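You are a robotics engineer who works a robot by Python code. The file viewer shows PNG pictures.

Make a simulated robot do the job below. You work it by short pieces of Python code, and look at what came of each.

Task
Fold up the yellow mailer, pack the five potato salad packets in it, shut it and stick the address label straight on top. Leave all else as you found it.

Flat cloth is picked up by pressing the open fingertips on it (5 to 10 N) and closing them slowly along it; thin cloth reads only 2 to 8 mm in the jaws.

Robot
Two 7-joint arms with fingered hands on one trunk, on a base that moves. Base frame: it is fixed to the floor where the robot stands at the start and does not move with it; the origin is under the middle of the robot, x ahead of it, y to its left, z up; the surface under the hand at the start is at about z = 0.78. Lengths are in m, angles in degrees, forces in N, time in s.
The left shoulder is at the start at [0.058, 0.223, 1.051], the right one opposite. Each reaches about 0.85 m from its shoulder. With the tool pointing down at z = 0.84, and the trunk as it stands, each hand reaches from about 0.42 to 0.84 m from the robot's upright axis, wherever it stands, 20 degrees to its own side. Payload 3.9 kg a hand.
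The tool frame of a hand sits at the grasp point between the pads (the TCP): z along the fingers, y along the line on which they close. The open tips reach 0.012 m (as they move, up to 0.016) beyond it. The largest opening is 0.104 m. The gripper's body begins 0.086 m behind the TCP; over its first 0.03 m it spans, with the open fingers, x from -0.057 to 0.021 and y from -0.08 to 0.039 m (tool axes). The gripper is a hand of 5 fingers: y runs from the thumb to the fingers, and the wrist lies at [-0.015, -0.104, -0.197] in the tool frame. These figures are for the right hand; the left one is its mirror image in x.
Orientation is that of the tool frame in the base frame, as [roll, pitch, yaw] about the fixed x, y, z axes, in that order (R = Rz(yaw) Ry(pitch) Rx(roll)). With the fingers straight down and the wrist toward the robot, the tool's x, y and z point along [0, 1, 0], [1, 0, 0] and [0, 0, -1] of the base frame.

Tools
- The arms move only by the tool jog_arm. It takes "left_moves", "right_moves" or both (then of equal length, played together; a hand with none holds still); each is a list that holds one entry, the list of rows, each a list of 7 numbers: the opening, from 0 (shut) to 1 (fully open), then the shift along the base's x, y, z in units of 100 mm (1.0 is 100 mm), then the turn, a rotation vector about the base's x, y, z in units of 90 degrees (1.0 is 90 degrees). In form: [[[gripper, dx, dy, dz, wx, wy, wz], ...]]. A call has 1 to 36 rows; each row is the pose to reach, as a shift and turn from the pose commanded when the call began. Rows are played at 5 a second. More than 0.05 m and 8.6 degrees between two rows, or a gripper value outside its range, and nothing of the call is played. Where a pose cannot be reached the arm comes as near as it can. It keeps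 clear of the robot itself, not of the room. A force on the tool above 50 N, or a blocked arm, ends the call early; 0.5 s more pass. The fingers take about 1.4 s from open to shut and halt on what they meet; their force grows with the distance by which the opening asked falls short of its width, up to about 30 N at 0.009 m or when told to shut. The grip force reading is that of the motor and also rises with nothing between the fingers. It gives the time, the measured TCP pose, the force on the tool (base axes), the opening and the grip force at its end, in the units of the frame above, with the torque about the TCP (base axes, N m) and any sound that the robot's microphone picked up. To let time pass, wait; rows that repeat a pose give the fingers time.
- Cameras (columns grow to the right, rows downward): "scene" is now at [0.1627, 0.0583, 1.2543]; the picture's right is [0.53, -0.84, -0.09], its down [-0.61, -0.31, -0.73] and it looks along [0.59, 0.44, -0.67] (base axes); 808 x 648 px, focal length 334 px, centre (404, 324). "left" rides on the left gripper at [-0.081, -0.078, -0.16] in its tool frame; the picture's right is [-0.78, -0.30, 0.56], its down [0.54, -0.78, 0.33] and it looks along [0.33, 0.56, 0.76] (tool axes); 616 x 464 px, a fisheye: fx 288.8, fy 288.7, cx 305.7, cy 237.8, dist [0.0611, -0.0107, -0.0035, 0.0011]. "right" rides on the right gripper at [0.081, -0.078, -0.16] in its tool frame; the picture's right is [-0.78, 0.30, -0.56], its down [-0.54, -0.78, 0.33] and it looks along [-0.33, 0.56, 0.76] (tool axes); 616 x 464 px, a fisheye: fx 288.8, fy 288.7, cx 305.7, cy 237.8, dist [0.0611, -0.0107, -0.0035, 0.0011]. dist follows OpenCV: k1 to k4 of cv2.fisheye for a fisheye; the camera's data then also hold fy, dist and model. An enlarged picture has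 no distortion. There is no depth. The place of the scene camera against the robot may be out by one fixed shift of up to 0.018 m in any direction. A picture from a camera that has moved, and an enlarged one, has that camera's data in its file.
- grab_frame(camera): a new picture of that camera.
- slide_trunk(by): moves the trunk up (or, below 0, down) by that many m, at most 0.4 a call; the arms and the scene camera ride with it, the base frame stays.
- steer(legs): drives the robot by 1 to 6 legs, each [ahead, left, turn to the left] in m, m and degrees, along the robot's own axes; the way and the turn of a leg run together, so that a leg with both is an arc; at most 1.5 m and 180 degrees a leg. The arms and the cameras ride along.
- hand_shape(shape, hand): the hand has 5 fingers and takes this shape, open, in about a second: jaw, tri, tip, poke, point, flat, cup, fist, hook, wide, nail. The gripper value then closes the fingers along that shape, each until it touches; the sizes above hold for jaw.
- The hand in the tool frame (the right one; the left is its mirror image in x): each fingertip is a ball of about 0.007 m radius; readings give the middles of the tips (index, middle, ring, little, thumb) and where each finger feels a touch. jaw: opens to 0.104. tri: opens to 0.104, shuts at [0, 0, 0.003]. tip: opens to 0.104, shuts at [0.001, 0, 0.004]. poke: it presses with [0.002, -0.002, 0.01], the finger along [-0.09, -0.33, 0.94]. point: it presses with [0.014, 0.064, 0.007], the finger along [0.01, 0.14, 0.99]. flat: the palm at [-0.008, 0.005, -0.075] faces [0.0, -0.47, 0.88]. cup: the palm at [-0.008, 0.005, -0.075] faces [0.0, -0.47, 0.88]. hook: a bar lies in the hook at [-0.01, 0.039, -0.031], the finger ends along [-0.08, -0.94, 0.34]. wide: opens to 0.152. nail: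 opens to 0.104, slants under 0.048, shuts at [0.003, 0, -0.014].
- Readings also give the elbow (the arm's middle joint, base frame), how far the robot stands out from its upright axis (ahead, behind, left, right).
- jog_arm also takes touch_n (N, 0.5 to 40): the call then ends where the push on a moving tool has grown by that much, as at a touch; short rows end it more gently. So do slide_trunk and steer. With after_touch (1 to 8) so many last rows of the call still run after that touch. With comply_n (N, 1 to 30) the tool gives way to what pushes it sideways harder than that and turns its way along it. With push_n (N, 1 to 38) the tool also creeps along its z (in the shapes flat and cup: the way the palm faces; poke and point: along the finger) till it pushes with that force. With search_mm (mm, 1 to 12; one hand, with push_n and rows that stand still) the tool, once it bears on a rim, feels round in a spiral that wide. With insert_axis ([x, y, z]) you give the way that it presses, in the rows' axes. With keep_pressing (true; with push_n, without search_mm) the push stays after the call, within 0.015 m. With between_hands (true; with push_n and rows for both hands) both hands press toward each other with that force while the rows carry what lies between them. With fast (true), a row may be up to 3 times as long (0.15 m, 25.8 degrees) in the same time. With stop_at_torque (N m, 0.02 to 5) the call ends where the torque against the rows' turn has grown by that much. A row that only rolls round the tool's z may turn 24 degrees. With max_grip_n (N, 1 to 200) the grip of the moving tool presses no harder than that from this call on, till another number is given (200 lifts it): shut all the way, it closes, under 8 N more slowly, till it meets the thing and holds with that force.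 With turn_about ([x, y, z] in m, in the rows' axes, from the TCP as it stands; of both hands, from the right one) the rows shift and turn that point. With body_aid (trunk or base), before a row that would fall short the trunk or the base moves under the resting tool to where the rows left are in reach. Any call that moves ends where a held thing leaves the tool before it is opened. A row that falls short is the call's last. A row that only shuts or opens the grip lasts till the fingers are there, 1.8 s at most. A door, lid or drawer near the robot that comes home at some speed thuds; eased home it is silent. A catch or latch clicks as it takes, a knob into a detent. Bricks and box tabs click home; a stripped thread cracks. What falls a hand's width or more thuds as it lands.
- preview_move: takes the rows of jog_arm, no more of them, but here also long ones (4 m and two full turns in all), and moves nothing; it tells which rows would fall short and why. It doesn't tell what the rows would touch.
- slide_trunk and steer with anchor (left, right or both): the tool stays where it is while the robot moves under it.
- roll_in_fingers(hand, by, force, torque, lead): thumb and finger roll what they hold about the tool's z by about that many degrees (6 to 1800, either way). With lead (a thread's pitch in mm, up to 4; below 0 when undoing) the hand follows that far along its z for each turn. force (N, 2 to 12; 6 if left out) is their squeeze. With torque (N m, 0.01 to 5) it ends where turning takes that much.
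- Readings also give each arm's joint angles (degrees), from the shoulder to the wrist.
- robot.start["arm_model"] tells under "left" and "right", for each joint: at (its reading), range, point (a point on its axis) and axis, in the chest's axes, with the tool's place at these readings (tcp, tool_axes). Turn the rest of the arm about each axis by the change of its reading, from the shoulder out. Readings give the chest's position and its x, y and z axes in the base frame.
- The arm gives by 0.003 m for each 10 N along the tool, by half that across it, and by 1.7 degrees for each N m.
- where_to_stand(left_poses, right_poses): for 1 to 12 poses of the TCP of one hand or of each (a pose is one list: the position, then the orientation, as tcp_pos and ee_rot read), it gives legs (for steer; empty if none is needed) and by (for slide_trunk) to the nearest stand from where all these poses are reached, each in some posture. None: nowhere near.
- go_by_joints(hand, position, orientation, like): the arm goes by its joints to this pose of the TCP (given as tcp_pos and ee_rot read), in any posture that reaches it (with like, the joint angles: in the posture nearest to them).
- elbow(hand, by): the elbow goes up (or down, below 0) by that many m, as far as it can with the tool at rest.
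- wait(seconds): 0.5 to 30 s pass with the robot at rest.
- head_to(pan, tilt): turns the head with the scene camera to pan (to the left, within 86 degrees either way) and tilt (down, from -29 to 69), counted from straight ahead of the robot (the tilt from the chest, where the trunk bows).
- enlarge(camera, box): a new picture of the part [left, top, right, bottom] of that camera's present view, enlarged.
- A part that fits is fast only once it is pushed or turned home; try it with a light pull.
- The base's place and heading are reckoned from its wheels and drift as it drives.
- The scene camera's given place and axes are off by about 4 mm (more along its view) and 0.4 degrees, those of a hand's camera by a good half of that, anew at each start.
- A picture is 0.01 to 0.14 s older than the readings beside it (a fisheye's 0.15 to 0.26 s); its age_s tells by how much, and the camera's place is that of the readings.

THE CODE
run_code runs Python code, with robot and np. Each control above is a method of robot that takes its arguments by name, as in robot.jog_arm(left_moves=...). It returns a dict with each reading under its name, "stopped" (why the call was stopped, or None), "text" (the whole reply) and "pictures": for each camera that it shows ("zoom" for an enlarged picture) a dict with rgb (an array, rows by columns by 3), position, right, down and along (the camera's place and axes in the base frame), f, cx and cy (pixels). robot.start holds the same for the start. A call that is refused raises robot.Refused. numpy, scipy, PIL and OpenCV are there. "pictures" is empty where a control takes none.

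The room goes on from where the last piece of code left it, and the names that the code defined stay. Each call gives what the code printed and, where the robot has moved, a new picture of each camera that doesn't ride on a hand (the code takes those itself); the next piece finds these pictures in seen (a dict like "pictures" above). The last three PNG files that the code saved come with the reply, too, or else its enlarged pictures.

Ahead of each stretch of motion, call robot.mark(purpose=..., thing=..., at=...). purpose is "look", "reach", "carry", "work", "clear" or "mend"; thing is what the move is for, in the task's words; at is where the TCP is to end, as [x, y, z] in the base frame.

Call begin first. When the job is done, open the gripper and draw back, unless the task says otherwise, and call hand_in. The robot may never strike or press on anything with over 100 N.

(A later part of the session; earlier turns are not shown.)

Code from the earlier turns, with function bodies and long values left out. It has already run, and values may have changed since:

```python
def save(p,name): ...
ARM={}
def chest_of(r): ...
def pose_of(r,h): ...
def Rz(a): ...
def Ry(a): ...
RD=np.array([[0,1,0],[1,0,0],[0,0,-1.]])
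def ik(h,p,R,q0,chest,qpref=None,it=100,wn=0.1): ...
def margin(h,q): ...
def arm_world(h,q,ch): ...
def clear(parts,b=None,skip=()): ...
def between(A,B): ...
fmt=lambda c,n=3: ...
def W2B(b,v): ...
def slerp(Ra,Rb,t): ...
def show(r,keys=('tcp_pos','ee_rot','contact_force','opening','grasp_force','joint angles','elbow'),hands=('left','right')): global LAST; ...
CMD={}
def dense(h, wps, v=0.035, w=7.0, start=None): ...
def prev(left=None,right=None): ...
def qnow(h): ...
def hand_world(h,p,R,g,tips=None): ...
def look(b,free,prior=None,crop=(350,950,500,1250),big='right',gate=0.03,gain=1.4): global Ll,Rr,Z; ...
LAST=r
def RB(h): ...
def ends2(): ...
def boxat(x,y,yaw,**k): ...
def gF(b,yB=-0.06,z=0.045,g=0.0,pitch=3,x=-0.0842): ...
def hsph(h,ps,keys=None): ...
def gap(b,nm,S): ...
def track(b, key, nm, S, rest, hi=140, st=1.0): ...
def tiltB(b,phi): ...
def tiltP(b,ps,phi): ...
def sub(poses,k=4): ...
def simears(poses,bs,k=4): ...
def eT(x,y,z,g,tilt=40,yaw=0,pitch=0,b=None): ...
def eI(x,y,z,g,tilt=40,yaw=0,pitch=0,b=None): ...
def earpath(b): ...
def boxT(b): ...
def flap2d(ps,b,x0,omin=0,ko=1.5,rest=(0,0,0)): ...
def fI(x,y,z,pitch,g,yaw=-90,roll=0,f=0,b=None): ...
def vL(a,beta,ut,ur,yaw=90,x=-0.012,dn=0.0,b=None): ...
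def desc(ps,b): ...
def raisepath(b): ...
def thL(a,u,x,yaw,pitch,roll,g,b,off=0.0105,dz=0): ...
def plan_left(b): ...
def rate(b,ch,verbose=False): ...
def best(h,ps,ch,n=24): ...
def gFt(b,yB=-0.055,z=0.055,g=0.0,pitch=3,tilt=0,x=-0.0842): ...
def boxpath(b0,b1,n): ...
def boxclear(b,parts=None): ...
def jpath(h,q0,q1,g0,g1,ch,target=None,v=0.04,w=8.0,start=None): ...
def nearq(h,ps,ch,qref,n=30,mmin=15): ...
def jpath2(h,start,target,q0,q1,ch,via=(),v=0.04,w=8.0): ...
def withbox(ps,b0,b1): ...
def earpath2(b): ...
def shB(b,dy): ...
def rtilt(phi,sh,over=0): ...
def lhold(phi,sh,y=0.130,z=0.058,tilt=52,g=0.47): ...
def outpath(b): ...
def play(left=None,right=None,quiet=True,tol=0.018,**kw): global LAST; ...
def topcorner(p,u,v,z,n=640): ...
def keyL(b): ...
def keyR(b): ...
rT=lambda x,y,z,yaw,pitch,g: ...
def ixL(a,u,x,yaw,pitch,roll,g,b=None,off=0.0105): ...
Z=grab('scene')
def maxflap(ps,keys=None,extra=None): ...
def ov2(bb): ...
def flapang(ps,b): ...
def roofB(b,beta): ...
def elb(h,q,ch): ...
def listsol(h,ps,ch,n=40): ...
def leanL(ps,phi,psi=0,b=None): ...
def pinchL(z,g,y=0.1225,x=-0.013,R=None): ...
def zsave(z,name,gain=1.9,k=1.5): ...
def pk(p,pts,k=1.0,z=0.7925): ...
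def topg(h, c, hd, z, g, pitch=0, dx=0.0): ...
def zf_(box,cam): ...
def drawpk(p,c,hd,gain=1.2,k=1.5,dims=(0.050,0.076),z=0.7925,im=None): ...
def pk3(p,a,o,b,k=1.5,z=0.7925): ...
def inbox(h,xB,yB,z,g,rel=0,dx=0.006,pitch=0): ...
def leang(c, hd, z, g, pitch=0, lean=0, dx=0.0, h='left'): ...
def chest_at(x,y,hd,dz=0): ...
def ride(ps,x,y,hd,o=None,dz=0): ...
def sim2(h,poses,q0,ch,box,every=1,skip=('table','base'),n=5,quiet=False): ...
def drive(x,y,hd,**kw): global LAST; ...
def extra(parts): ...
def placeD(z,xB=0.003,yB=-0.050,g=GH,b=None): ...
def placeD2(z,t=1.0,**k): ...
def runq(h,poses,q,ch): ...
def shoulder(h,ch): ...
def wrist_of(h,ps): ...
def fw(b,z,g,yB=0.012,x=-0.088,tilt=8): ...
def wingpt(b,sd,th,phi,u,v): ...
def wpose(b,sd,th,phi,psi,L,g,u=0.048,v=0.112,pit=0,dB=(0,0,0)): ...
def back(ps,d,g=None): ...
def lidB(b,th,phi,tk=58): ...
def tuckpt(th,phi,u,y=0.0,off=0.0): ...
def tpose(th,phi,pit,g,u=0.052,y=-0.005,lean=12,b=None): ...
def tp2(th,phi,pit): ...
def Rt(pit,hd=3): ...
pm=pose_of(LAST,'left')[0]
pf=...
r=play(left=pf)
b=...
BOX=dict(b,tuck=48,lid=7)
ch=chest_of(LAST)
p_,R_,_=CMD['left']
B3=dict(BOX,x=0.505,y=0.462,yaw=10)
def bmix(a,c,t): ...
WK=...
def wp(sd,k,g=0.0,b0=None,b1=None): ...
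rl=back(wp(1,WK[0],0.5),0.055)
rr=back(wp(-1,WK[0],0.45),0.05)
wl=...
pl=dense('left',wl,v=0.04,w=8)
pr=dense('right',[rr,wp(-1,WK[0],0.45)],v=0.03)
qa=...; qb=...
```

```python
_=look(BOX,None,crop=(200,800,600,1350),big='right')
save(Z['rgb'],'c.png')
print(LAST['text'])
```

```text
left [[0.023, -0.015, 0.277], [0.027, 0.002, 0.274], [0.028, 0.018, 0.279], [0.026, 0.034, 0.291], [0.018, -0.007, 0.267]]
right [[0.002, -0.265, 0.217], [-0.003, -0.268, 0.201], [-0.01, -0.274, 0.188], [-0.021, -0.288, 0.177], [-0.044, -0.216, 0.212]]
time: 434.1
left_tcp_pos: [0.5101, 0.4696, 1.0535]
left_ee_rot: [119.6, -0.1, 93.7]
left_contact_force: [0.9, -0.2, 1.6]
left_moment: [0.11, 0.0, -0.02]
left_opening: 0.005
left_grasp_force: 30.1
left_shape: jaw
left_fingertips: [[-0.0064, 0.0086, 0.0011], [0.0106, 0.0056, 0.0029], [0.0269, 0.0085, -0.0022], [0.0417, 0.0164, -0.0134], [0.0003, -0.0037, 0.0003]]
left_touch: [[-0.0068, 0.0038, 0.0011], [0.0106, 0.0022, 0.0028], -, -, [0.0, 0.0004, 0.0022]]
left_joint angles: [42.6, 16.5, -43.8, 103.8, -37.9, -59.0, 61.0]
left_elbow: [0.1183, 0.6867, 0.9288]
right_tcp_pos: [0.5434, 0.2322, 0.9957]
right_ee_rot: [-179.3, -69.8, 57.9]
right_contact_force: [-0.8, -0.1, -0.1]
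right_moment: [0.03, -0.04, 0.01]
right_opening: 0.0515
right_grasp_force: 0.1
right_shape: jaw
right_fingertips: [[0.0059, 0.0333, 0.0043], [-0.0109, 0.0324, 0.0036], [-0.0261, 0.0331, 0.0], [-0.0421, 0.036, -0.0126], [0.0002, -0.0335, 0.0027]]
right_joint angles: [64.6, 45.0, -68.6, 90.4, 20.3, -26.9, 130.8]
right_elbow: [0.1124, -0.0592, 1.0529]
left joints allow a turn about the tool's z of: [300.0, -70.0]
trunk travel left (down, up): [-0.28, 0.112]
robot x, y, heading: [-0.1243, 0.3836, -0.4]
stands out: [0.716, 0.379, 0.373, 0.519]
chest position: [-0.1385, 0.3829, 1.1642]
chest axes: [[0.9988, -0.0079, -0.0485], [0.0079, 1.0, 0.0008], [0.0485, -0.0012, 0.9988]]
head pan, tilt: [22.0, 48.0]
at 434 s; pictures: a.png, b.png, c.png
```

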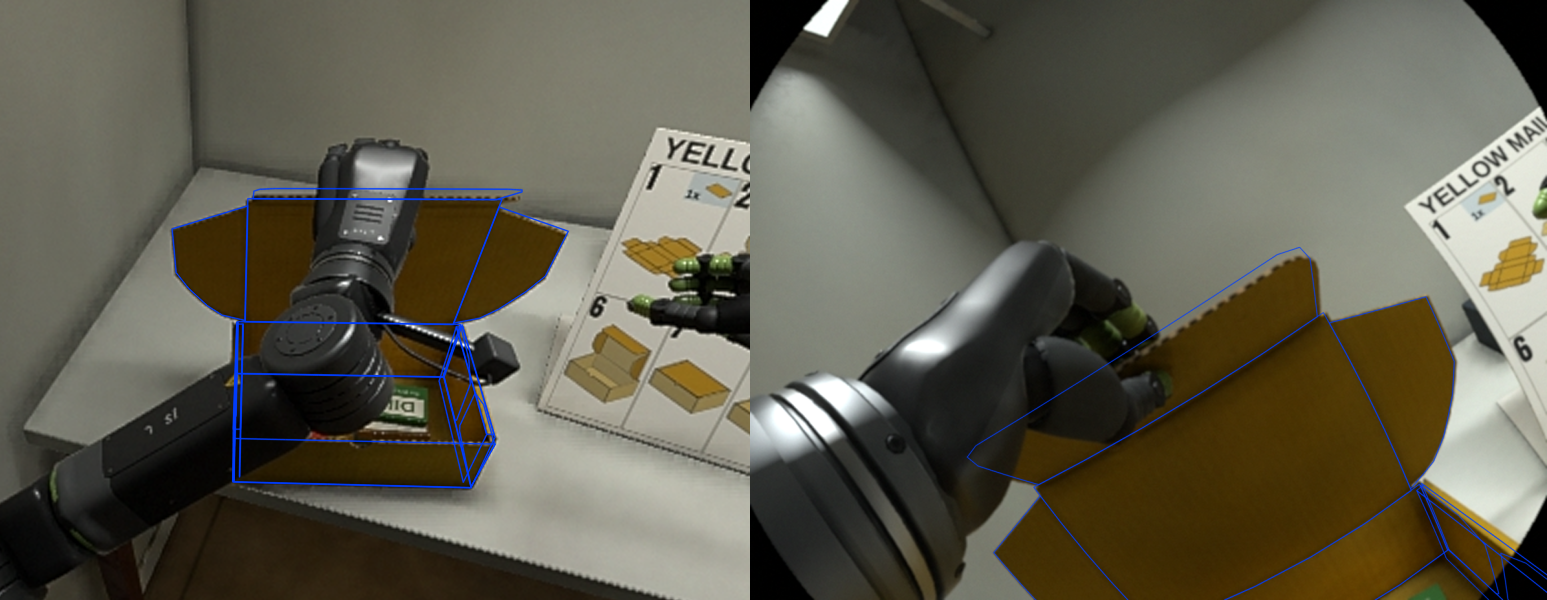

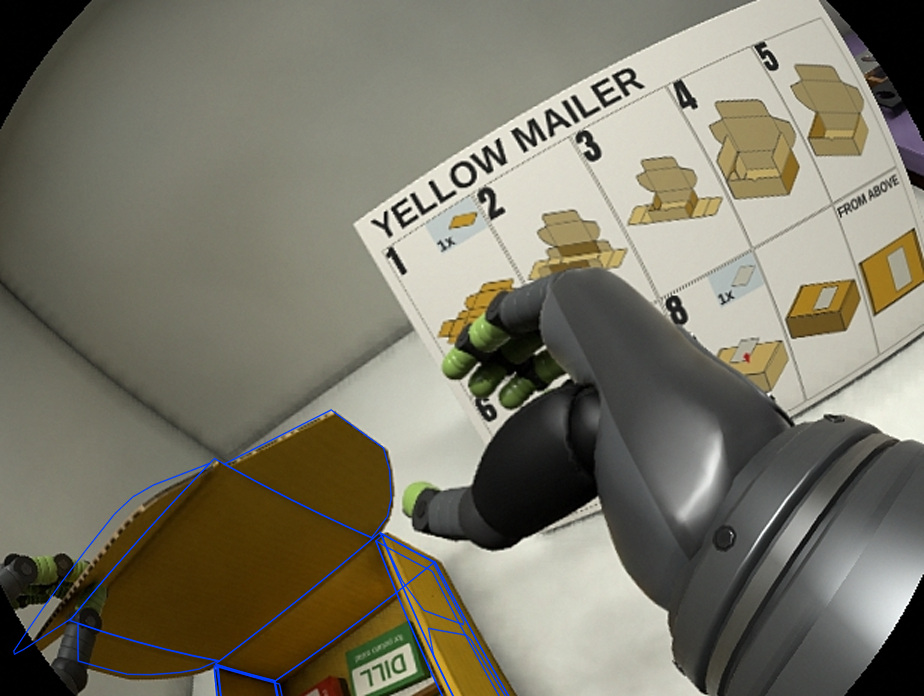

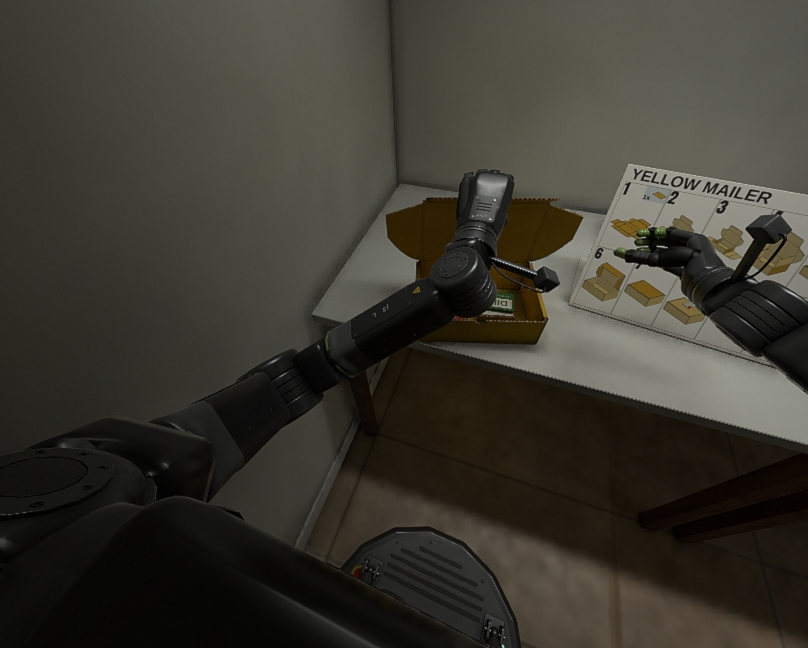

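```python
ch=chest_of(LAST)
def desc(ps,b=BOX):
    R=Rz(-b['yaw'])@ps[1]
    return np.round(W2B(b,ps[0]),3).tolist(),'z',np.round(R[:,2],2).tolist(),'y',np.round(R[:,1],2).tolist(),round(ps[2],2)
for p in pl: print(desc(p))
for p in pr: print('R',desc(p))
```

```text
([-0.004, -0.001, 0.284], 'z', [0.84, -0.22, -0.5], 'y', [0.48, -0.12, 0.87], 0.45)
([-0.026, 0.015, 0.299], 'z', [0.84, -0.22, -0.5], 'y', [0.48, -0.12, 0.87], 0.45)
([-0.026, 0.037, 0.297], 'z', [0.8, -0.27, -0.53], 'y', [0.55, -0.03, 0.84], 0.46)
([-0.026, 0.059, 0.294], 'z', [0.76, -0.33, -0.56], 'y', [0.61, 0.07, 0.79], 0.47)
([-0.026, 0.08, 0.292], 'z', [0.72, -0.39, -0.58], 'y', [0.67, 0.16, 0.73], 0.48)
([-0.026, 0.102, 0.289], 'z', [0.68, -0.45, -0.58], 'y', [0.72, 0.24, 0.65], 0.49)
([-0.027, 0.124, 0.287], 'z', [0.63, -0.51, -0.58], 'y', [0.76, 0.31, 0.56], 0.5)
([-0.015, 0.146, 0.275], 'z', [0.59, -0.58, -0.56], 'y', [0.8, 0.38, 0.46], 0.5)
([-0.004, 0.167, 0.262], 'z', [0.56, -0.64, -0.54], 'y', [0.83, 0.43, 0.36], 0.5)
([0.007, 0.188, 0.249], 'z', [0.52, -0.69, -0.5], 'y', [0.85, 0.46, 0.24], 0.5)
([0.018, 0.21, 0.237], 'z', [0.49, -0.74, -0.46], 'y', [0.86, 0.49, 0.12], 0.5)
([0.044, 0.207, 0.218], 'z', [0.46, -0.79, -0.41], 'y', [0.87, 0.5, -0.0], 0.5)
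([0.057, 0.185, 0.206], 'z', [0.46, -0.79, -0.41], 'y', [0.87, 0.5, 0.0], 0.5)
([0.069, 0.163, 0.195], 'z', [0.46, -0.79, -0.41], 'y', [0.87, 0.5, 0.0], 0.5)
R ([0.0, -0.232, 0.215], 'z', [0.64, 0.68, -0.36], 'y', [0.73, -0.69, 0.0], 0.48)
R ([0.023, -0.217, 0.215], 'z', [0.55, 0.74, -0.39], 'y', [0.8, -0.6, 0.0], 0.47)
R ([0.046, -0.203, 0.215], 'z', [0.46, 0.79, -0.41], 'y', [0.87, -0.5, -0.0], 0.45)
R ([0.058, -0.183, 0.205], 'z', [0.46, 0.79, -0.41], 'y', [0.87, -0.5, 0.0], 0.45)
R ([0.069, -0.163, 0.195], 'z', [0.46, 0.79, -0.41], 'y', [0.87, -0.5, 0.0], 0.45)
at 434 s; pictures: none, as the robot has not moved
```

```python
ch=chest_of(LAST)
print('left now'); listsol('left',CMD['left'],ch,n=60)
print('left at wing'); listsol('left',pl[-1],ch,n=60)
print('left pre'); listsol('left',pl[-4],ch,n=60)
print('left end'); listsol('left',wp(1,WK[-1]),ch,n=60)
print('left 96'); listsol('left',wp(1,WK[4]),ch,n=60)
print('right now'); listsol('right',CMD['right'],ch,n=60)
print('right at wing'); listsol('right',pr[-1],ch,n=60)
print('right 96'); listsol('right',wp(-1,WK[4]),ch,n=60)
print('right end'); listsol('right',wp(-1,WK[-1]),ch,n=60)
print(np.degrees(ARM['left']['rng']).round(),np.degrees(ARM['right']['rng']).round())
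q=sim2('left',pl,qnow('left'),ch,BOX)
```

```text
6 -108] m1 elbow [0.04 0.68 0.88]
    [ 25  25  -5 104  18 -53  86] m40 elbow [0.04 0.74 0.9 ]
    [ 38 -20  38 104  10 -66  29] m3 elbow [0.1  0.5  0.92]
    [  28   38  -18  104 -163   48  -77] m1 elbow [0.03 0.8  0.93]
    [ 31  44 -26 104  15 -46 113] m40 elbow [0.04 0.82 0.96]
    [ 45  56 -49 104  11 -43 135] m37 elbow [0.05 0.87 1.03]
    [ 64  61 -74 104   6 -41 152] m20 elbow [0.06 0.88 1.08]
    [  87   61 -105  104    0  -40  171] m1 elbow [0.08 0.88 1.14]
    [ 116   49 -146  104   -9  -42 -155] m1 elbow [0.12 0.84 1.24]
    [115 -18 145 104 -14 -62 -61] m2 elbow [0.2  0.51 1.27]
left pre
    [ 22   7  17 119  19 -69  55] m25 elbow [0.03 0.65 0.86]
    [  25    1   22  119 -162   71 -132] m2 elbow [0.04 0.61 0.87]
    [  20   19   10  119 -160   65 -111] m4 elbow [0.01 0.71 0.87]
    [ 34 -16  36 119  13 -77  28] m7 elbow [0.08 0.53 0.9 ]
    [ 18  39  -4 119  20 -57  92] m25 elbow [-0.01  0.81  0.92]
    [  20   49  -12  119 -162   53  -75] m2 elbow [-0.01  0.85  0.96]
    [ 34  66 -35 119  13 -48 129] m25 elbow [-0.01  0.9   1.05]
    [ 77  74 -88 119   5 -45 153] m19 elbow [0.01 0.91 1.14]
    [-65 110  48 119  -1 -45 171] m1 elbow [0.03 0.91 1.2 ]
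    [ 115   70 -132  119   -1  -45  171] m1 elbow [0.03 0.91 1.2 ]
    [118 -22 137 119 -16 -74 -62] m1 elbow [0.18 0.49 1.28]
    [ -41  135    8  119  -14  -49 -148] m12 elbow [0.08 0.83 1.32]
    [126 -14 146 119 162  71 105] m1 elbow [0.18 0.54 1.32]
left end
    [  9 -22   1  98 -85 -30 148] m1 elbow [-0.05  0.48  0.86]
    [  9 -22   1  98  95  30 -32] m1 elbow [-0.05  0.48  0.86]
    [ 24  19 -43  98 123  75 -13] m40 elbow [0.03 0.7  0.88]
    [ 29  23 -51  98 -52 -81 171] m1 elbow [0.05 0.72 0.89]
    [ 38  28 -63  98 135  88  -2] m27 elbow [0.08 0.74 0.93]
    [ 57  32 -90  98 151 100  13] m13 elbow [0.14 0.76 1.  ]
    [  62   32  -96   98  -25 -102 -163] m9 elbow [0.15 0.76 1.01]
    [  80   27 -121   98   -6 -106 -145] m9 elbow [0.19 0.74 1.09]
    [  96   12 -146   98   18 -104 -122] m1 elbow [0.22 0.66 1.17]
left 96
    [ 26   0 -19  97 128  64 -46] m23 elbow [0.05 0.6  0.87]
    [ 29   7 -26  97 -48 -70 139] m30 elbow [0.06 0.63 0.88]
    [ 23 -22   3  97 -62 -43 117] m1 elbow [0.03 0.48 0.89]
    [ 23 -22   3  97 118  43 -63] m1 elbow [0.03 0.48 0.89]
    [ 40  21 -46  97 144  83 -26] m20 elbow [0.1  0.71 0.93]
    [ 58  31 -72  97 -20 -92 171] m1 elbow [0.14 0.75 1.  ]
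    [ 62  32 -78  97 163  93  -5] m1 elbow [0.15 0.76 1.02]
    [  88   29 -114   97    6  -96 -160] m12 elbow [0.2  0.75 1.13]
    [  99   24 -129   97 -163   93   31] m1 elbow [0.21 0.72 1.18]
    [ 109   13 -146   97   29  -87 -134] m1 elbow [0.22 0.66 1.24]
right now
    [  36    9   -3   90 -149   51 -120] m15 elbow [0.09 0.11 0.9 ]
    [ 37  -5  11  90  26 -58  45] m18 elbow [0.1  0.18 0.9 ]
    [  41  -17   26   90 -160   64 -150] m4 elbow [0.11 0.24 0.93]
    [  41   27  -25   90 -147   41  -96] m17 elbow [0.1  0.02 0.94]
    [ 45 -22  34  90  17 -66  23] m1 elbow [0.12 0.27 0.94]
    [ 42  29 -28  90  33 -39  87] m52 elbow [0.1  0.01 0.95]
    [  53   40  -49   90 -152   32  -70] m12 elbow [ 0.11 -0.04  1.  ]
    [ 53  40 -49  90  28 -31 110] m54 elbow [ 0.11 -0.04  1.  ]
    [  88   46 -102   90   -1  -24  171] m1 elbow [ 0.14 -0.07  1.14]
    [  96   44 -116   90  -10  -24 -171] m1 elbow [ 0.14 -0.06  1.17]
    [ 103   41 -126   90  163   26   22] m1 elbow [ 0.15 -0.05  1.19]
    [ 111   35 -141   90  -25  -29 -138] m6 elbow [ 0.16 -0.02  1.24]
    [114 -22 146  90 157  62 125] m1 elbow [0.19 0.27 1.26]
    [114 -22 146  90 -23 -62 -55] m1 elbow [0.19 0.27 1.26]
right at wing
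    [ 55   0  -4  53  49 -49  28] m23 elbow [0.17 0.16 0.98]
    [  56    2   -8   53 -128   48 -150] m22 elbow [0.17 0.15 0.98]
    [  56   -8   13   53 -142   55 -160] m12 elbow [0.17 0.2  0.98]
    [ 59  11 -29  53  67 -39  37] m34 elbow [0.18 0.1  1.  ]
    [  59   12  -31   53 -112   38 -142] m30 elbow [0.18 0.1  1.  ]
    [ 60 -18  35  53  22 -61   9] m5 elbow [0.17 0.25 1.01]
    [ 65  18 -52  53  83 -28  42] m41 elbow [0.18 0.07 1.03]
    [  67   19  -55   53  -94   27 -137] m35 elbow [0.19 0.06 1.03]
    [  80   23  -87   53  -60   13 -146] m26 elbow [0.2  0.04 1.09]
    [  86   23 -102   53  -22    9 -171] m1 elbow [0.2  0.05 1.12]
    [  87   23 -103   53  160   -9    6] m4 elbow [0.2  0.05 1.12]
    [  89   22 -108   53    0    9  171] m1 elbow [0.21 0.05 1.13]
    [  94   20 -122   53 -136  -11  -42] m25 elbow [0.21 0.06 1.16]
    [  95   19 -124   53   51   12  133] m23 elbow [0.21 0.06 1.16]
    [ 98 -22 133  53 144  56 143] m1 elbow [0.21 0.26 1.18]
    [102 -17 146  53 -45 -52 -43] m1 elbow [0.21 0.24 1.2 ]
right 96
    [ 34 -10 -27  82 132  52 -48] m13 elbow [0.08 0.22 0.9 ]
    [ 36  -6 -31  82 -46 -55 136] m17 elbow [0.09 0.2  0.9 ]
    [ 30 -22 -11  82 -55 -40 119] m1 elbow [0.05 0.29 0.9 ]
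    [ 50   8 -56  82 149  68 -26] m15 elbow [0.14 0.13 0.95]
    [ 65  14 -80  82 -17 -75 171] m1 elbow [0.19 0.09 1.02]
    [ 66  14 -81  82 163  76  -8] m1 elbow [0.19 0.09 1.02]
    [  90   11 -116   82    6  -78 -162] m10 elbow [0.22 0.11 1.14]
    [  99    4 -132   82 -163   76   31] m1 elbow [0.23 0.15 1.19]
    [ 107   -5 -146   82   27  -71 -137] m1 elbow [0.22 0.19 1.23]
right end
    [ 26   2 -39  86 -62 -51 161] m11 elbow [0.04 0.16 0.87]
    [ 15 -21 -11  86 103  26 -34] m2 elbow [-0.02  0.28  0.87]
    [ 15 -22 -10  86 -78 -24 145] m1 elbow [-0.02  0.29  0.87]
    [ 33   9 -52  86 126  61 -12] m32 elbow [0.07 0.12 0.89]
    [ 62  18 -94  86 151  82  13] m13 elbow [0.17 0.07 1.  ]
    [  64   18  -97   86  -27  -83 -165] m7 elbow [0.18 0.08 1.01]
    [  82   11 -123   86   -8  -89 -146] m24 elbow [0.22 0.11 1.09]
    [  96   -2 -146   86   12  -89 -126] m1 elbow [0.23 0.18 1.16]
[[ -66.  170.]
 [ -23.  147.]
 [-147.  147.]
 [   2.  144.]
 [-164.  164.]
 [-115.  115.]
 [-172.  172.]] [[ -66.  170.]
 [ -23.  147.]
 [-147.  147.]
 [   2.  144.]
 [-164.  164.]
 [-115.  115.]
 [-172.  172.]]
0 [0.486 0.468 1.067] e0 [ 42  17 -44 110 -36 -63  58] m34 el [0.11 0.69 0.93] idx/tuck:13 mid/tuck:15 ring/tuck:18 lit/tuck:22 thumb/tuck:31
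1 [0.46  0.476 1.082] e0 [ 41  19 -43 117 -34 -67  54] m27 el [0.11 0.7  0.93] mid/tuck:28 idx/tuck:30 ring/tuck:31 thumb/tuck:39 lit/tuck:41
2 [0.453 0.497 1.08 ] e0 [ 38  20 -39 120 -30 -68  58] m24 el [0.1  0.7  0.92] mid/tuck:23 ring/tuck:24 idx/tuck:27 lit/tuck:32 thumb/tuck:42
3 [0.446 0.518 1.077] e0 [ 36  22 -34 123 -25 -69  61] m21 el [0.09 0.71 0.91] ring/tuck:17 mid/tuck:18 idx/tuck:24 lit/tuck:26 thumb/tuck:45
4 [0.439 0.539 1.075] e0 [ 33  23 -29 125 -20 -70  65] m19 el [0.07 0.72 0.91] mid/tuck:13 ring/tuck:14 idx/tuck:20 lit/tuck:28 fore/wall:38
5 [0.432 0.559 1.072] e0 [ 31  25 -24 127 -14 -71  68] m17 el [0.06 0.73 0.91] mid/tuck:14 idx/tuck:18 ring/tuck:22 fore/wall:28 upper/wall:28
6 [0.425 0.58  1.07 ] e0 [ 28  26 -18 129  -8 -71  72] m15 el [0.05 0.74 0.9 ] fore/wall:18 upper/wall:18 idx/tuck:23 mid/tuck:29 ring/tuck:41
7 [0.429 0.604 1.058] e0 [ 25  27 -13 127  -1 -68  75] m17 el [0.03 0.75 0.9 ] fore/wall:8 upper/wall:8 idx/tuck:34 mid/tuck:44 thumb/tuck:54
8 [0.432 0.628 1.045] e0 [ 23  28  -7 125   6 -66  78] m19 el [0.02 0.76 0.9 ] fore/wall:-1 upper/wall:-1 idx/tuck:55 ring/wL:57 mid/wL:59
9 [0.436 0.651 1.032] e0 [ 20  29  -2 123  13 -63  80] m21 el [0.01 0.76 0.9 ] fore/wall:-9 upper/wall:-9 ring/wL:46 mid/wL:46 idx/wL:54
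10 [0.44  0.675 1.02 ] e0 [ 18  30   3 119  20 -60  82] m25 el [-0.    0.77  0.9 ] fore/wall:-16 upper/wall:-16 mid/wL:41 idx/wL:44 ring/wL:48
11 [0.466 0.68  1.001] e0 [ 20  28   3 111  24 -57  83] m33 el [0.01 0.76 0.9 ] fore/wall:-4 upper/wall:-4 idx/wL:22 mid/wL:25 ring/wL:34
12 [0.485 0.664 0.989] e0 [ 23  25   0 108  21 -55  83] m36 el [0.02 0.74 0.89] mid/wL:8 idx/wL:10 fore/wall:12 upper/wall:12 ring/wL:13
13 [0.504 0.647 0.978] e0 [ 25  23  -3 104  18 -53  83] m40 el [0.04 0.73 0.89] lit/wL:9 ring/wL:9 mid/wL:14 idx/wL:16 thumb/wL:23
   worst fore/wall:-16@10 mid/wL:8@12 mid/tuck:13@4 thumb/lid:33@13 ring/oL:101@13 ring/sL:101@13
at 434 s; pictures: none, as the robot has not moved
```

```python
ch=chest_of(LAST)
def wofs(sd,k,dB,g,b=BOX): return wpose(b,sd,*k[1:],g,u=0.046,v=0.115,dB=dB)
K0=(0,7,8,42,67)
cl=CMD['left']; cr=CMD['right']
def mkpaths(K0=K0):
    e=wofs(1,K0,(0,0,0),0.45)
    a=(back(cl,0.03)[0]+[0,0,0.002],cl[1],0.45)
    m1=wofs(1,K0,(-0.085,-0.065,0.098),0.5); m1=(m1[0],slerp(cl[1],e[1],0.55),0.5)
    m2=wofs(1,K0,(-0.045,0.008,0.082),0.55); m2=(m2[0],slerp(cl[1],e[1],0.9),0.55)
    m3=wofs(1,K0,(-0.004,0.016,0.045),0.55)
    pl=dense('left',[a,m1,m2,m3,e],v=0.03,w=7.5,start=(cl[0],cl[1],0.45))
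    er=wofs(-1,K0,(0,0,0),0.45)
    pr=dense('right',[wofs(-1,K0,(-0.006,0.036,0.012),0.5),er],v=0.02,w=6)
    return pl,pr
pl,pr=mkpaths()
q=sim2('left',pl,qnow('left'),ch,BOX)
qr=sim2('right',pr,qnow('right'),ch,BOX)
```

```text
0 [0.499 0.469 1.06 ] e0 [ 42  17 -44 107 -36 -61  59] m37 el [0.12 0.68 0.93] idx/tuck:14 mid/tuck:17 ring/tuck:20 lit/tuck:21 thumb/tuck:29
1 [0.486 0.468 1.069] e0 [ 42  17 -44 110 -36 -64  57] m34 el [0.11 0.69 0.93] idx/tuck:15 mid/tuck:17 ring/tuck:20 lit/tuck:24 thumb/tuck:30
2 [0.478 0.483 1.07 ] e0 [ 40  17 -40 113 -34 -65  61] m31 el [0.11 0.69 0.92] mid/tuck:15 idx/tuck:16 ring/tuck:17 lit/tuck:20 thumb/tuck:32
3 [0.47  0.497 1.071] e0 [ 38  17 -37 115 -32 -67  64] m29 el [0.1  0.69 0.91] ring/tuck:13 mid/tuck:14 lit/tuck:15 idx/tuck:17 thumb/tuck:34
4 [0.462 0.512 1.072] e0 [ 36  17 -34 118 -30 -69  67] m26 el [0.09 0.69 0.91] ring/tuck:9 lit/tuck:11 mid/tuck:12 idx/tuck:17 thumb/tuck:36
5 [0.454 0.527 1.073] e0 [ 34  17 -30 121 -27 -71  70] m23 el [0.08 0.69 0.9 ] ring/tuck:5 mid/tuck:9 lit/tuck:13 idx/tuck:17 thumb/tuck:39
6 [0.446 0.541 1.074] e0 [ 32  16 -26 123 -24 -73  73] m21 el [0.07 0.69 0.9 ] ring/tuck:6 mid/tuck:8 idx/tuck:17 lit/tuck:24 thumb/tuck:41
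7 [0.438 0.556 1.075] e0 [ 31  16 -22 126 -21 -75  75] m18 el [0.07 0.69 0.89] mid/tuck:11 idx/tuck:18 ring/tuck:20 lit/tuck:40 thumb/tuck:44
8 [0.441 0.577 1.071] e0 [ 29  16 -17 125 -17 -75  78] m19 el [0.06 0.69 0.89] idx/tuck:21 mid/tuck:23 ring/tuck:33 thumb/tuck:36 lit/tuck:53
9 [0.445 0.597 1.067] e0 [ 28  16 -13 125 -12 -74  81] m19 el [0.06 0.69 0.89] thumb/tuck:31 idx/tuck:34 mid/tuck:38 ring/tuck:50 mid/lid:64
10 [0.449 0.618 1.063] e0 [ 28  16  -8 124  -8 -74  84] m20 el [0.05 0.69 0.89] thumb/tuck:29 idx/tuck:52 mid/tuck:57 ring/wL:58 mid/wL:61
11 [0.453 0.638 1.059] e0 [ 27  16  -3 122  -3 -74  86] m22 el [0.05 0.69 0.88] thumb/tuck:35 ring/wL:51 mid/wL:56 lit/wL:60 idx/wL:66
12 [0.471 0.648 1.041] e0 [ 27  15  -1 117  -1 -70  88] m27 el [0.05 0.69 0.88] ring/wL:26 mid/wL:33 thumb/tuck:35 lit/wL:38 idx/wL:45
13 [0.489 0.659 1.022] e0 [ 27  14   0 112   1 -66  89] m32 el [0.05 0.68 0.88] ring/wL:14 mid/wL:18 lit/wL:27 thumb/wL:31 idx/wL:32
14 [0.493 0.652 1.   ] e0 [ 25  13   0 110  -1 -62  90] m34 el [0.04 0.68 0.88] ring/wL:4 mid/wL:5 idx/wL:13 lit/wL:18 thumb/wL:25
15 [0.498 0.645 0.977] e0 [ 23  12  -1 108  -4 -58  91] m35 el [0.03 0.67 0.87] ring/wL:-5 mid/wL:1 idx/wL:4 lit/wL:10 thumb/wL:23
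   worst ring/wL:-5@15 ring/tuck:5@5 thumb/lid:30@15 fore/wall:68@11 ring/oL:101@15 ring/sL:101@15
0 [0.558 0.243 0.996] e0 [ 67  42 -71  86  23 -25 128] m44 el [ 0.13 -0.05  1.06] ring/card:77 idx/wR:77 mid/card:81 lit/card:81 mid/wR:83
1 [0.57  0.257 0.995] e0 [ 70  40 -74  82  26 -23 126] m46 el [ 0.14 -0.04  1.06] idx/wR:59 mid/wR:65 ring/card:67 lit/card:70 mid/card:70
2 [0.582 0.272 0.993] e0 [ 73  37 -77  77  30 -20 123] m49 el [ 0.16 -0.02  1.07] idx/wR:42 mid/wR:48 ring/card:56 ring/wR:58 lit/card:59
3 [0.594 0.286 0.991] e0 [ 76  34 -81  72  35 -17 121] m51 el [ 0.17 -0.01  1.08] idx/wR:28 mid/wR:33 ring/wR:43 ring/card:45 thumb/wR:45
4 [0.606 0.3   0.989] e0 [ 80  30 -87  67  41 -14 118] m53 el [0.18 0.01 1.1 ] idx/wR:21 mid/wR:23 thumb/wR:30 ring/wR:30 ring/card:34
5 [0.603 0.318 0.983] e0 [ 77  28 -83  67  36 -16 119] m51 el [0.18 0.02 1.08] mid/wR:7 idx/wR:9 ring/wR:11 thumb/wR:26 lit/wR:28
6 [0.6   0.336 0.977] e0 [ 75  26 -81  67  32 -18 120] m49 el [0.19 0.03 1.07] ring/wR:-5 mid/wR:1 idx/wR:4 lit/wR:10 thumb/wR:23
   worst ring/wR:-5@6 thumb/lid:30@6 ring/card:34@4 thumb/tuck:54@6 ring/oR:101@6 ring/sR:101@6
at 434 s; pictures: none, as the robot has not moved
```

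```python
K0=(0,7,2,40,67)
def mkpaths(K0=K0):
    e=wofs(1,K0,(0,0,0),0.62)
    a=(back(cl,0.032)[0]+[0,0,0.004],cl[1],0.45)
    m1=wofs(1,K0,(-0.095,-0.065,0.105),0.5); m1=(m1[0],slerp(cl[1],e[1],0.55),0.5)
    m2=wofs(1,K0,(-0.05,0.008,0.085),0.6); m2=(m2[0],slerp(cl[1],e[1],0.9),0.6)
    m3=wofs(1,K0,(-0.006,0.014,0.045),0.62)
    pl=dense('left',[a,m1,m2,m3,e],v=0.03,w=7.5,start=(cl[0],cl[1],0.45))
    er=wofs(-1,K0,(0,0,0),0.62)
    pr=dense('right',[wofs(-1,K0,(-0.012,0.034,0.006),0.62),er],v=0.02,w=6)
    return pl,pr
pl,pr=mkpaths()
q=sim2('left',pl,qnow('left'),ch,BOX,every=4)
qr=sim2('right',pr,qnow('right'),ch,BOX,every=2)
WK=[(0,7,16,43,68),(0.3,6,34,50,70),(0.6,5,54,58,73),(0.85,5,75,66,76),(1,5,96,73,78),(1,14,95,73,80),(1,24,92,73,83),(1,33,90,73,86),(1,40,90,73,88)]
def simW(WK,q,qr):
    for k in WK:
        b=lidB(bmix(BOX,B3,k[0]),k[1],k[2],48); P={}
        for h,sd in (('left',1),('right',-1)):
            ps=wp(sd,k); qq,e=ik(h,ps[0],ps[1],q if sd>0 else qr,ch,it=60)
            if sd>0: q=qq
            else: qr=qq
            P[h]={**hand_world(h,*ps),**arm_world(h,qq,ch)}
            o=[x for x in sorted(clear(P[h],b,('table','base','wL','wR'))+extra(P[h]))]
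            print(k,h[0],'e%.0f'%(e*1000),np.round(np.degrees(qq)).astype(int),'m%.0f'%margin(h,qq),np.round(elb(h,qq,ch),2),fmt(o,3))
        d=between(P['left'],P['right']); print('      between %.0f'%(d[0]*1000),d[1:])
    return q,qr
qe=simW(WK,q,qr)
```

```text
0 [0.498 0.469 1.062] e0 [ 42  17 -44 107 -36 -61  59] m37 el [0.12 0.68 0.93] idx/tuck:15 mid/tuck:18 ring/tuck:21 lit/tuck:21 thumb/tuck:28
4 [0.458 0.511 1.077] e0 [ 36  17 -33 119 -28 -70  66] m25 el [0.09 0.69 0.91] ring/tuck:13 mid/tuck:16 lit/tuck:17 idx/tuck:22 thumb/tuck:37
8 [0.437 0.576 1.078] e0 [ 30  16 -17 126 -14 -76  77] m18 el [0.06 0.69 0.89] idx/tuck:26 mid/tuck:26 ring/tuck:35 thumb/tuck:39 lit/tuck:55
12 [0.472 0.648 1.043] e0 [ 27  16   0 117   2 -69  86] m27 el [0.05 0.69 0.88] ring/wL:27 thumb/tuck:33 mid/wL:35 lit/wL:37 idx/wL:48
15 [0.502 0.646 0.978] e0 [ 24  12   0 107   0 -57  88] m35 el [0.04 0.67 0.87] ring/wL:9 mid/wL:12 idx/wL:13 lit/wL:13 thumb/wL:26
   worst ring/wL:9@15 ring/tuck:10@5 thumb/lid:30@15 fore/wall:64@11 thumb/oL:104@15 thumb/sL:104@15
0 [0.558 0.243 0.995] e0 [ 67  42 -71  86  23 -24 128] m44 el [ 0.13 -0.05  1.06] ring/card:76 idx/wR:77 mid/card:80 lit/card:80 mid/wR:83
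2 [0.581 0.272 0.99 ] e0 [ 74  37 -79  77  32 -18 122] m50 el [ 0.16 -0.02  1.08] idx/wR:42 mid/wR:48 ring/card:51 lit/card:55 mid/card:56
4 [0.604 0.301 0.984] e0 [ 82  30 -92  65  45 -10 117] m53 el [0.19 0.01 1.11] idx/wR:24 mid/wR:26 ring/card:27 lit/card:30 ring/wR:32
6 [0.605 0.337 0.978] e0 [ 78  26 -86  64  39 -14 118] m49 el [0.19 0.03 1.09] ring/wR:9 mid/wR:12 idx/wR:13 lit/wR:13 thumb/wR:26
   worst ring/wR:9@6 ring/card:27@4 thumb/lid:30@6 thumb/tuck:53@6 thumb/oR:104@6 thumb/sR:104@6
(0, 7, 16, 43, 68) l e0 [ 22   9   0 109  -6 -57  90] m32 [0.03 0.66 0.86] thumb/lid:33 idx/lid:37 mid/lid:43
(0, 7, 16, 43, 68) r e0 [ 71  27 -76  70  28 -20 121] m50 [0.18 0.03 1.06] thumb/lid:33 idx/lid:37 mid/lid:43
      between 287 ('thumb', 'thumb')
(0.3, 6, 34, 50, 70) l e0 [ 22   4  -1 109 -16 -56  95] m27 [0.03 0.62 0.86] thumb/lid:36 idx/lid:36 mid/lid:42
(0.3, 6, 34, 50, 70) r e0 [ 61  25 -62  79   8 -35 131] m41 [0.16 0.03 1.01] thumb/lid:36 idx/lid:36 mid/lid:42
      between 270 ('thumb', 'thumb')
(0.6, 5, 54, 58, 73) l e0 [ 22  -4  -1 106 -29 -53 101] m19 [0.03 0.58 0.86] idx/lid:36 thumb/lid:38 mid/lid:41
(0.6, 5, 54, 58, 73) r e0 [ 53  20 -56  84  -9 -48 140] m32 [0.15 0.06 0.97] idx/lid:36 thumb/lid:38 mid/lid:41
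      between 211 ('wrist', 'wrist')
(0.85, 5, 75, 66, 76) l e0 [ 22 -12  -2 102 -45 -49 109] m11 [0.02 0.54 0.87] idx/lid:35 mid/lid:40 thumb/lid:40
(0.85, 5, 75, 66, 76) r e0 [ 49  14 -54  85 -23 -59 147] m25 [0.14 0.09 0.95] idx/lid:35 mid/lid:40 thumb/lid:40
      between 122 ('wrist', 'wrist')
(1, 5, 96, 73, 78) l e0 [ 23 -18  -1  97 -61 -47 120] m5 [0.03 0.5  0.88] idx/lid:34 mid/lid:38 thumb/lid:40
(1, 5, 96, 73, 78) r e0 [ 48   7 -54  82 -33 -67 153] m19 [0.14 0.13 0.94] idx/lid:34 mid/lid:38 thumb/lid:40
      between 35 ('wrist', 'wrist')
(1, 14, 95, 73, 80) l e0 [ 19 -18  -2  99 -64 -44 124] m5 [0.01 0.5  0.87] idx/lid:33 mid/lid:40 thumb/lid:40
(1, 14, 95, 73, 80) r e0 [ 45   9 -55  85 -36 -67 156] m16 [0.13 0.12 0.93] idx/lid:33 mid/lid:40 thumb/lid:40
      between 37 ('wrist', 'wrist')
(1, 24, 92, 73, 83) l e0 [ 14 -18  -3 100 -69 -40 131] m5 [-0.02  0.5   0.86] idx/lid:33 lit/oL:37 lit/sL:37
(1, 24, 92, 73, 83) r e0 [ 42  10 -56  87 -41 -66 161] m11 [0.11 0.11 0.92] idx/lid:33 lit/oR:37 lit/sR:37
      between 43 ('wrist', 'wrist')
(1, 33, 90, 73, 86) l e0 [ 11 -18  -3 100 -75 -37 141] m5 [-0.04  0.5   0.86] lit/oL:22 lit/sL:22 lit/iL:23
(1, 33, 90, 73, 86) r e0 [ 39  11 -57  87 -47 -65 167] m5 [0.1  0.11 0.91] lit/oR:22 lit/sR:22 lit/iR:23
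      between 46 ('wrist', 'wrist')
(1, 40, 90, 73, 88) l e0 [  9 -17  -3  98 -82 -35 149] m6 [-0.05  0.51  0.85] lit/oL:8 lit/sL:8 lit/FL:10
(1, 40, 90, 73, 88) r e0 [ 37  12 -57  86 -51 -64 171] m1 [0.09 0.11 0.9 ] lit/oR:8 lit/sR:8 lit/FR:10
      between 46 ('wrist', 'wrist')
at 434 s; pictures: none, as the robot has not moved
```

```python
def kpath(keys,g=0.0,dphi=7.0,dth=3.0,b0=None,b1=None):
    out=[]
    for a,c in zip(keys[:-1],keys[1:]):
        a=np.array(a,float); c=np.array(c,float); n=max(1,int(np.ceil(max(abs(c[2]-a[2])/dphi,abs(c[1]-a[1])/dth))))
        out+=[tuple(a+(c-a)*i/n) for i in range(1,n+1)]
    return out
ks=kpath([K0]+WK,dphi=12,dth=8)
prev(left=pl+[wp(1,k) for k in ks],right=[cr]*(len(pl)-len(pr))+pr+[wp(-1,k) for k in ks]); print(len(pl)+len(ks))
```

```text
every row is in reach
33
at 434 s; pictures: scene
```

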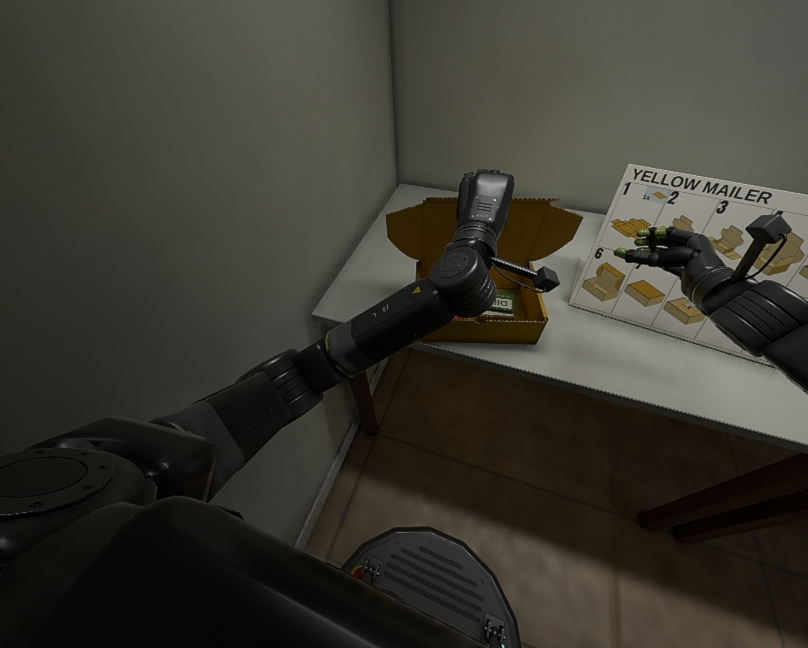

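```python
robot.mark(purpose='clear',thing='yellow mailer (lid tuck)',at=[float(x) for x in cl[0]])
r=play(left=[(cl[0],cl[1],0.45)])
show(r,hands=('left',))
BOX=look(BOX,['x','y','yaw','lid','tuck'],crop=(200,800,600,1350),big='right')
print(BOX)
```

```text
t 435.8 stopped: None
  left tcp_pos [0.5091, 0.4701, 1.0525] ee_rot [119.7, 0.1, 93.9] contact [0.4, 0.3, 0.6] opening 0.0476 grasp_f 0.0 joint a [42.5, 16.5, -43.8, 103.9, -37.9, -59.0, 61.1] elbow [0.1183, 0.6867, 0.9288]
  > left_mean force: [-0.08, 0.18, 0.53]
  > right_mean force: [0.03, -0.1, -0.08]
  > left joints allow a turn about the tool's z of: [300.0, -70.0]
sfit {'x': '0.4893±0.9', 'y': '0.47±0.9', 'yaw': '18.4±0.3', 'lid': '4.6±0.6', 'tuck': '52.6±1.0'} n [130, 168, 156] med 0.9 in2mm 71%
left [[0.035, -0.016, 0.295], [0.039, 0.001, 0.294], [0.04, 0.017, 0.296], [0.035, 0.035, 0.304], [0.006, -0.003, 0.241]]
right [[0.003, -0.264, 0.217], [-0.003, -0.268, 0.201], [-0.009, -0.274, 0.188], [-0.021, -0.287, 0.177], [-0.043, -0.215, 0.212]]
{'x': 0.4893, 'y': 0.47, 'yaw': 18.4, 'F': 85, 'z': 0.783, 'B': 89, 'lid': 4.6, 'wL': 0, 'sR': 90, 'iR': 90, 'FR': 90, 'BR': 90, 'oR': 90, 'FL': 90, 'BL': 90, 'oL': 90, 'sL': 90, 'iL': 90, 'tuck': 52.6}
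at 436 s; pictures: scene, a.png, b.png
```

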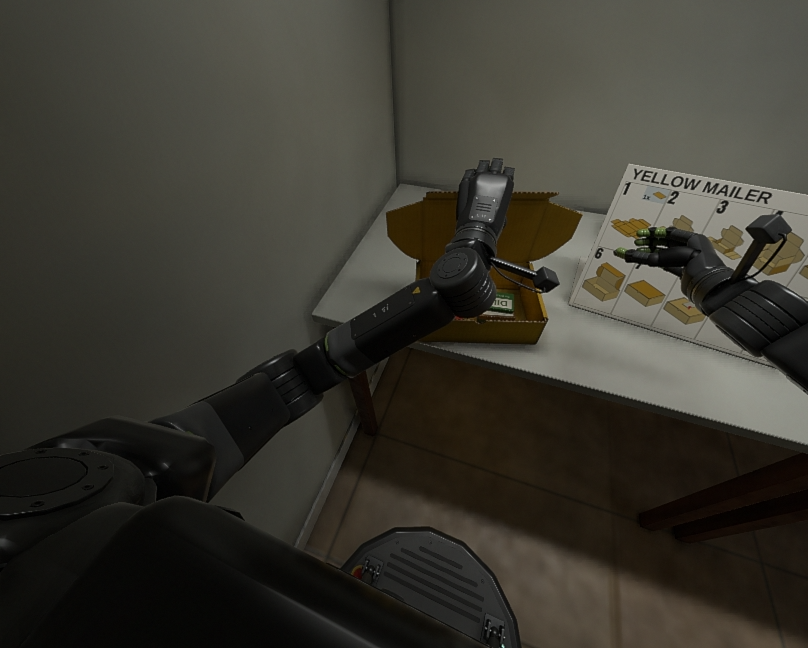

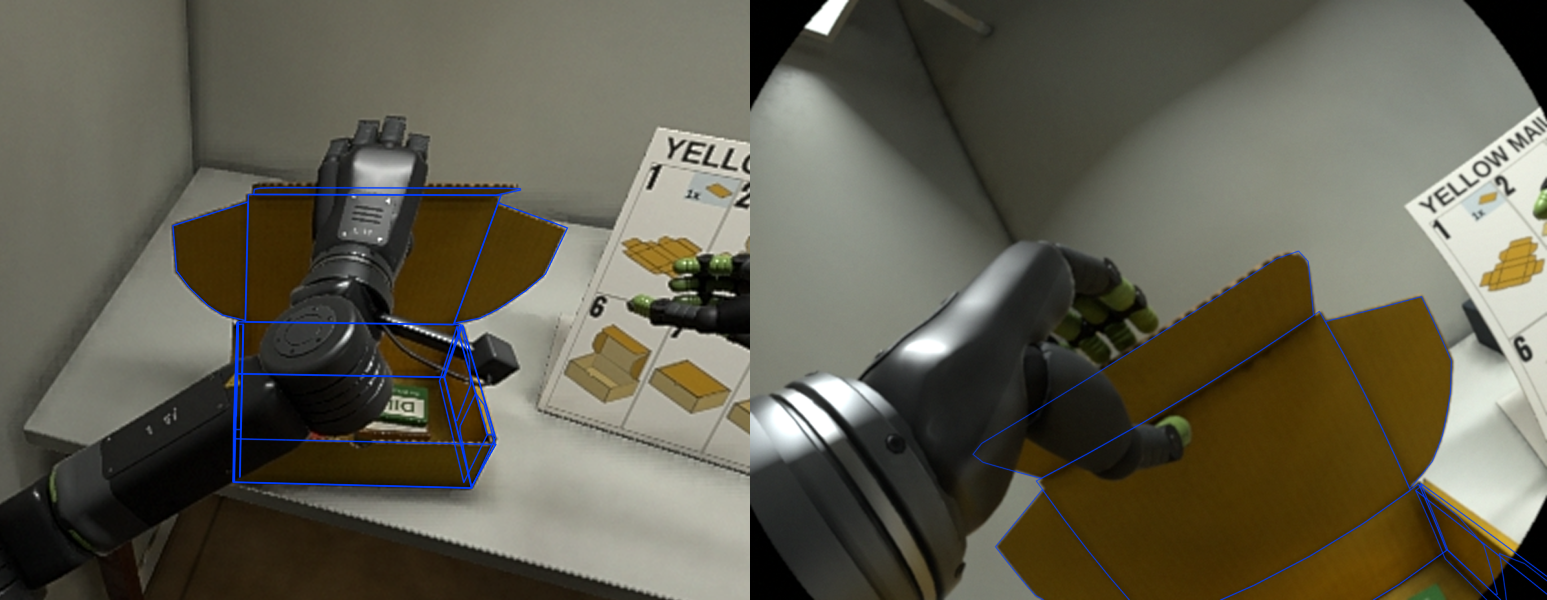

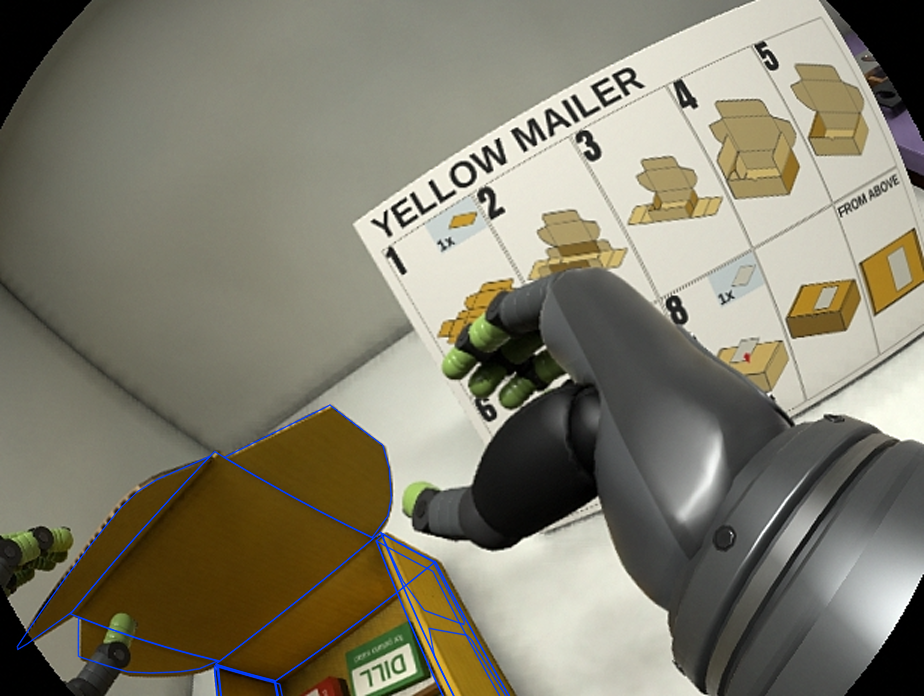

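```python
cl=CMD['left']; cr=CMD['right']
K0=(0,4.6,2,40,67)
def wofs(sd,k,dB,g,b=None): return wpose(b or BOX,sd,*k[1:],g,u=0.046,v=0.115,dB=dB)
pl,pr=mkpaths(K0)
q=sim2('left',pl,qnow('left'),ch,BOX,quiet=True); qr=sim2('right',pr,qnow('right'),ch,BOX,quiet=True)
def resample(path,n,start):
    P=[start]+list(path); out=[]
    for i in range(1,n+1):
        t=i/n*(len(P)-1); a=min(int(t),len(P)-2); f=t-a
        out.append((P[a][0]+(P[a+1][0]-P[a][0])*f,slerp(P[a][1],P[a+1][1],f),P[a][2]+(P[a+1][2]-P[a][2])*f))
    return out
pr2=resample(pr,len(pl),cr)
robot.mark(purpose='reach',thing='yellow mailer (lid wings)',at=[float(x) for x in pl[-1][0]])
r=play(left=pl,right=pr2); show(r)
BOX=look(BOX,['x','y','yaw','lid','tuck'],crop=(200,800,600,1350),big='right')
print(BOX)
```

```text
worst ring/wL:10@15 ring/tuck:13@5 thumb/lid:31@15 fore/wall:64@11 thumb/oL:104@15 thumb/sL:104@15
   worst ring/wR:10@6 ring/card:24@4 thumb/lid:31@6 thumb/tuck:54@6 thumb/oR:104@6 thumb/sR:104@6
t 440.3 stopped: None
  left tcp_pos [0.5076, 0.6464, 0.9794] ee_rot [-179.6, 66.9, 149.2] contact [0.2, 0.8, -0.1] opening 0.0622 grasp_f 0.1 joint a [24.9, 11.9, -0.7, 106.2, -0.8, -57.4, 88.3] elbow [0.0443, 0.672, 0.8747]
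  right tcp_pos [0.6105, 0.3389, 0.9767] ee_rot [-179.8, -66.8, 68.2] contact [-0.1, 0.3, 0.9] opening 0.0626 grasp_f 0.0 joint a [79.3, 25.1, -88.5, 62.3, 39.5, -12.1, 119.1] elbow [0.1937, 0.0386, 1.0934]
  > left joints allow a turn about the tool's z of: [340.0, -200.0]
  > right joints allow a turn about the tool's z of: [70.0, -60.0]
sfit {'x': '0.4884±0.8', 'y': '0.472±0.7', 'yaw': '18.1±0.3', 'lid': '4.0±0.5', 'tuck': '53.9±1.0'} n [203, 143, 155] med 1.2 in2mm 64%
left [[0.106, 0.18, 0.201], [0.101, 0.188, 0.185], [0.096, 0.194, 0.17], [0.087, 0.209, 0.162], [0.044, 0.132, 0.196]]
right [[0.109, -0.185, 0.199], [0.105, -0.19, 0.182], [0.099, -0.198, 0.168], [0.089, -0.213, 0.158], [0.046, -0.137, 0.193]]
{'x': 0.4884, 'y': 0.472, 'yaw': 18.1, 'F': 85, 'z': 0.783, 'B': 89, 'lid': 4.0, 'wL': 0, 'sR': 90, 'iR': 90, 'FR': 90, 'BR': 90, 'oR': 90, 'FL': 90, 'BL': 90, 'oL': 90, 'sL': 90, 'iL': 90, 'tuck': 53.9}
at 440 s; pictures: scene, a.png, b.png
```

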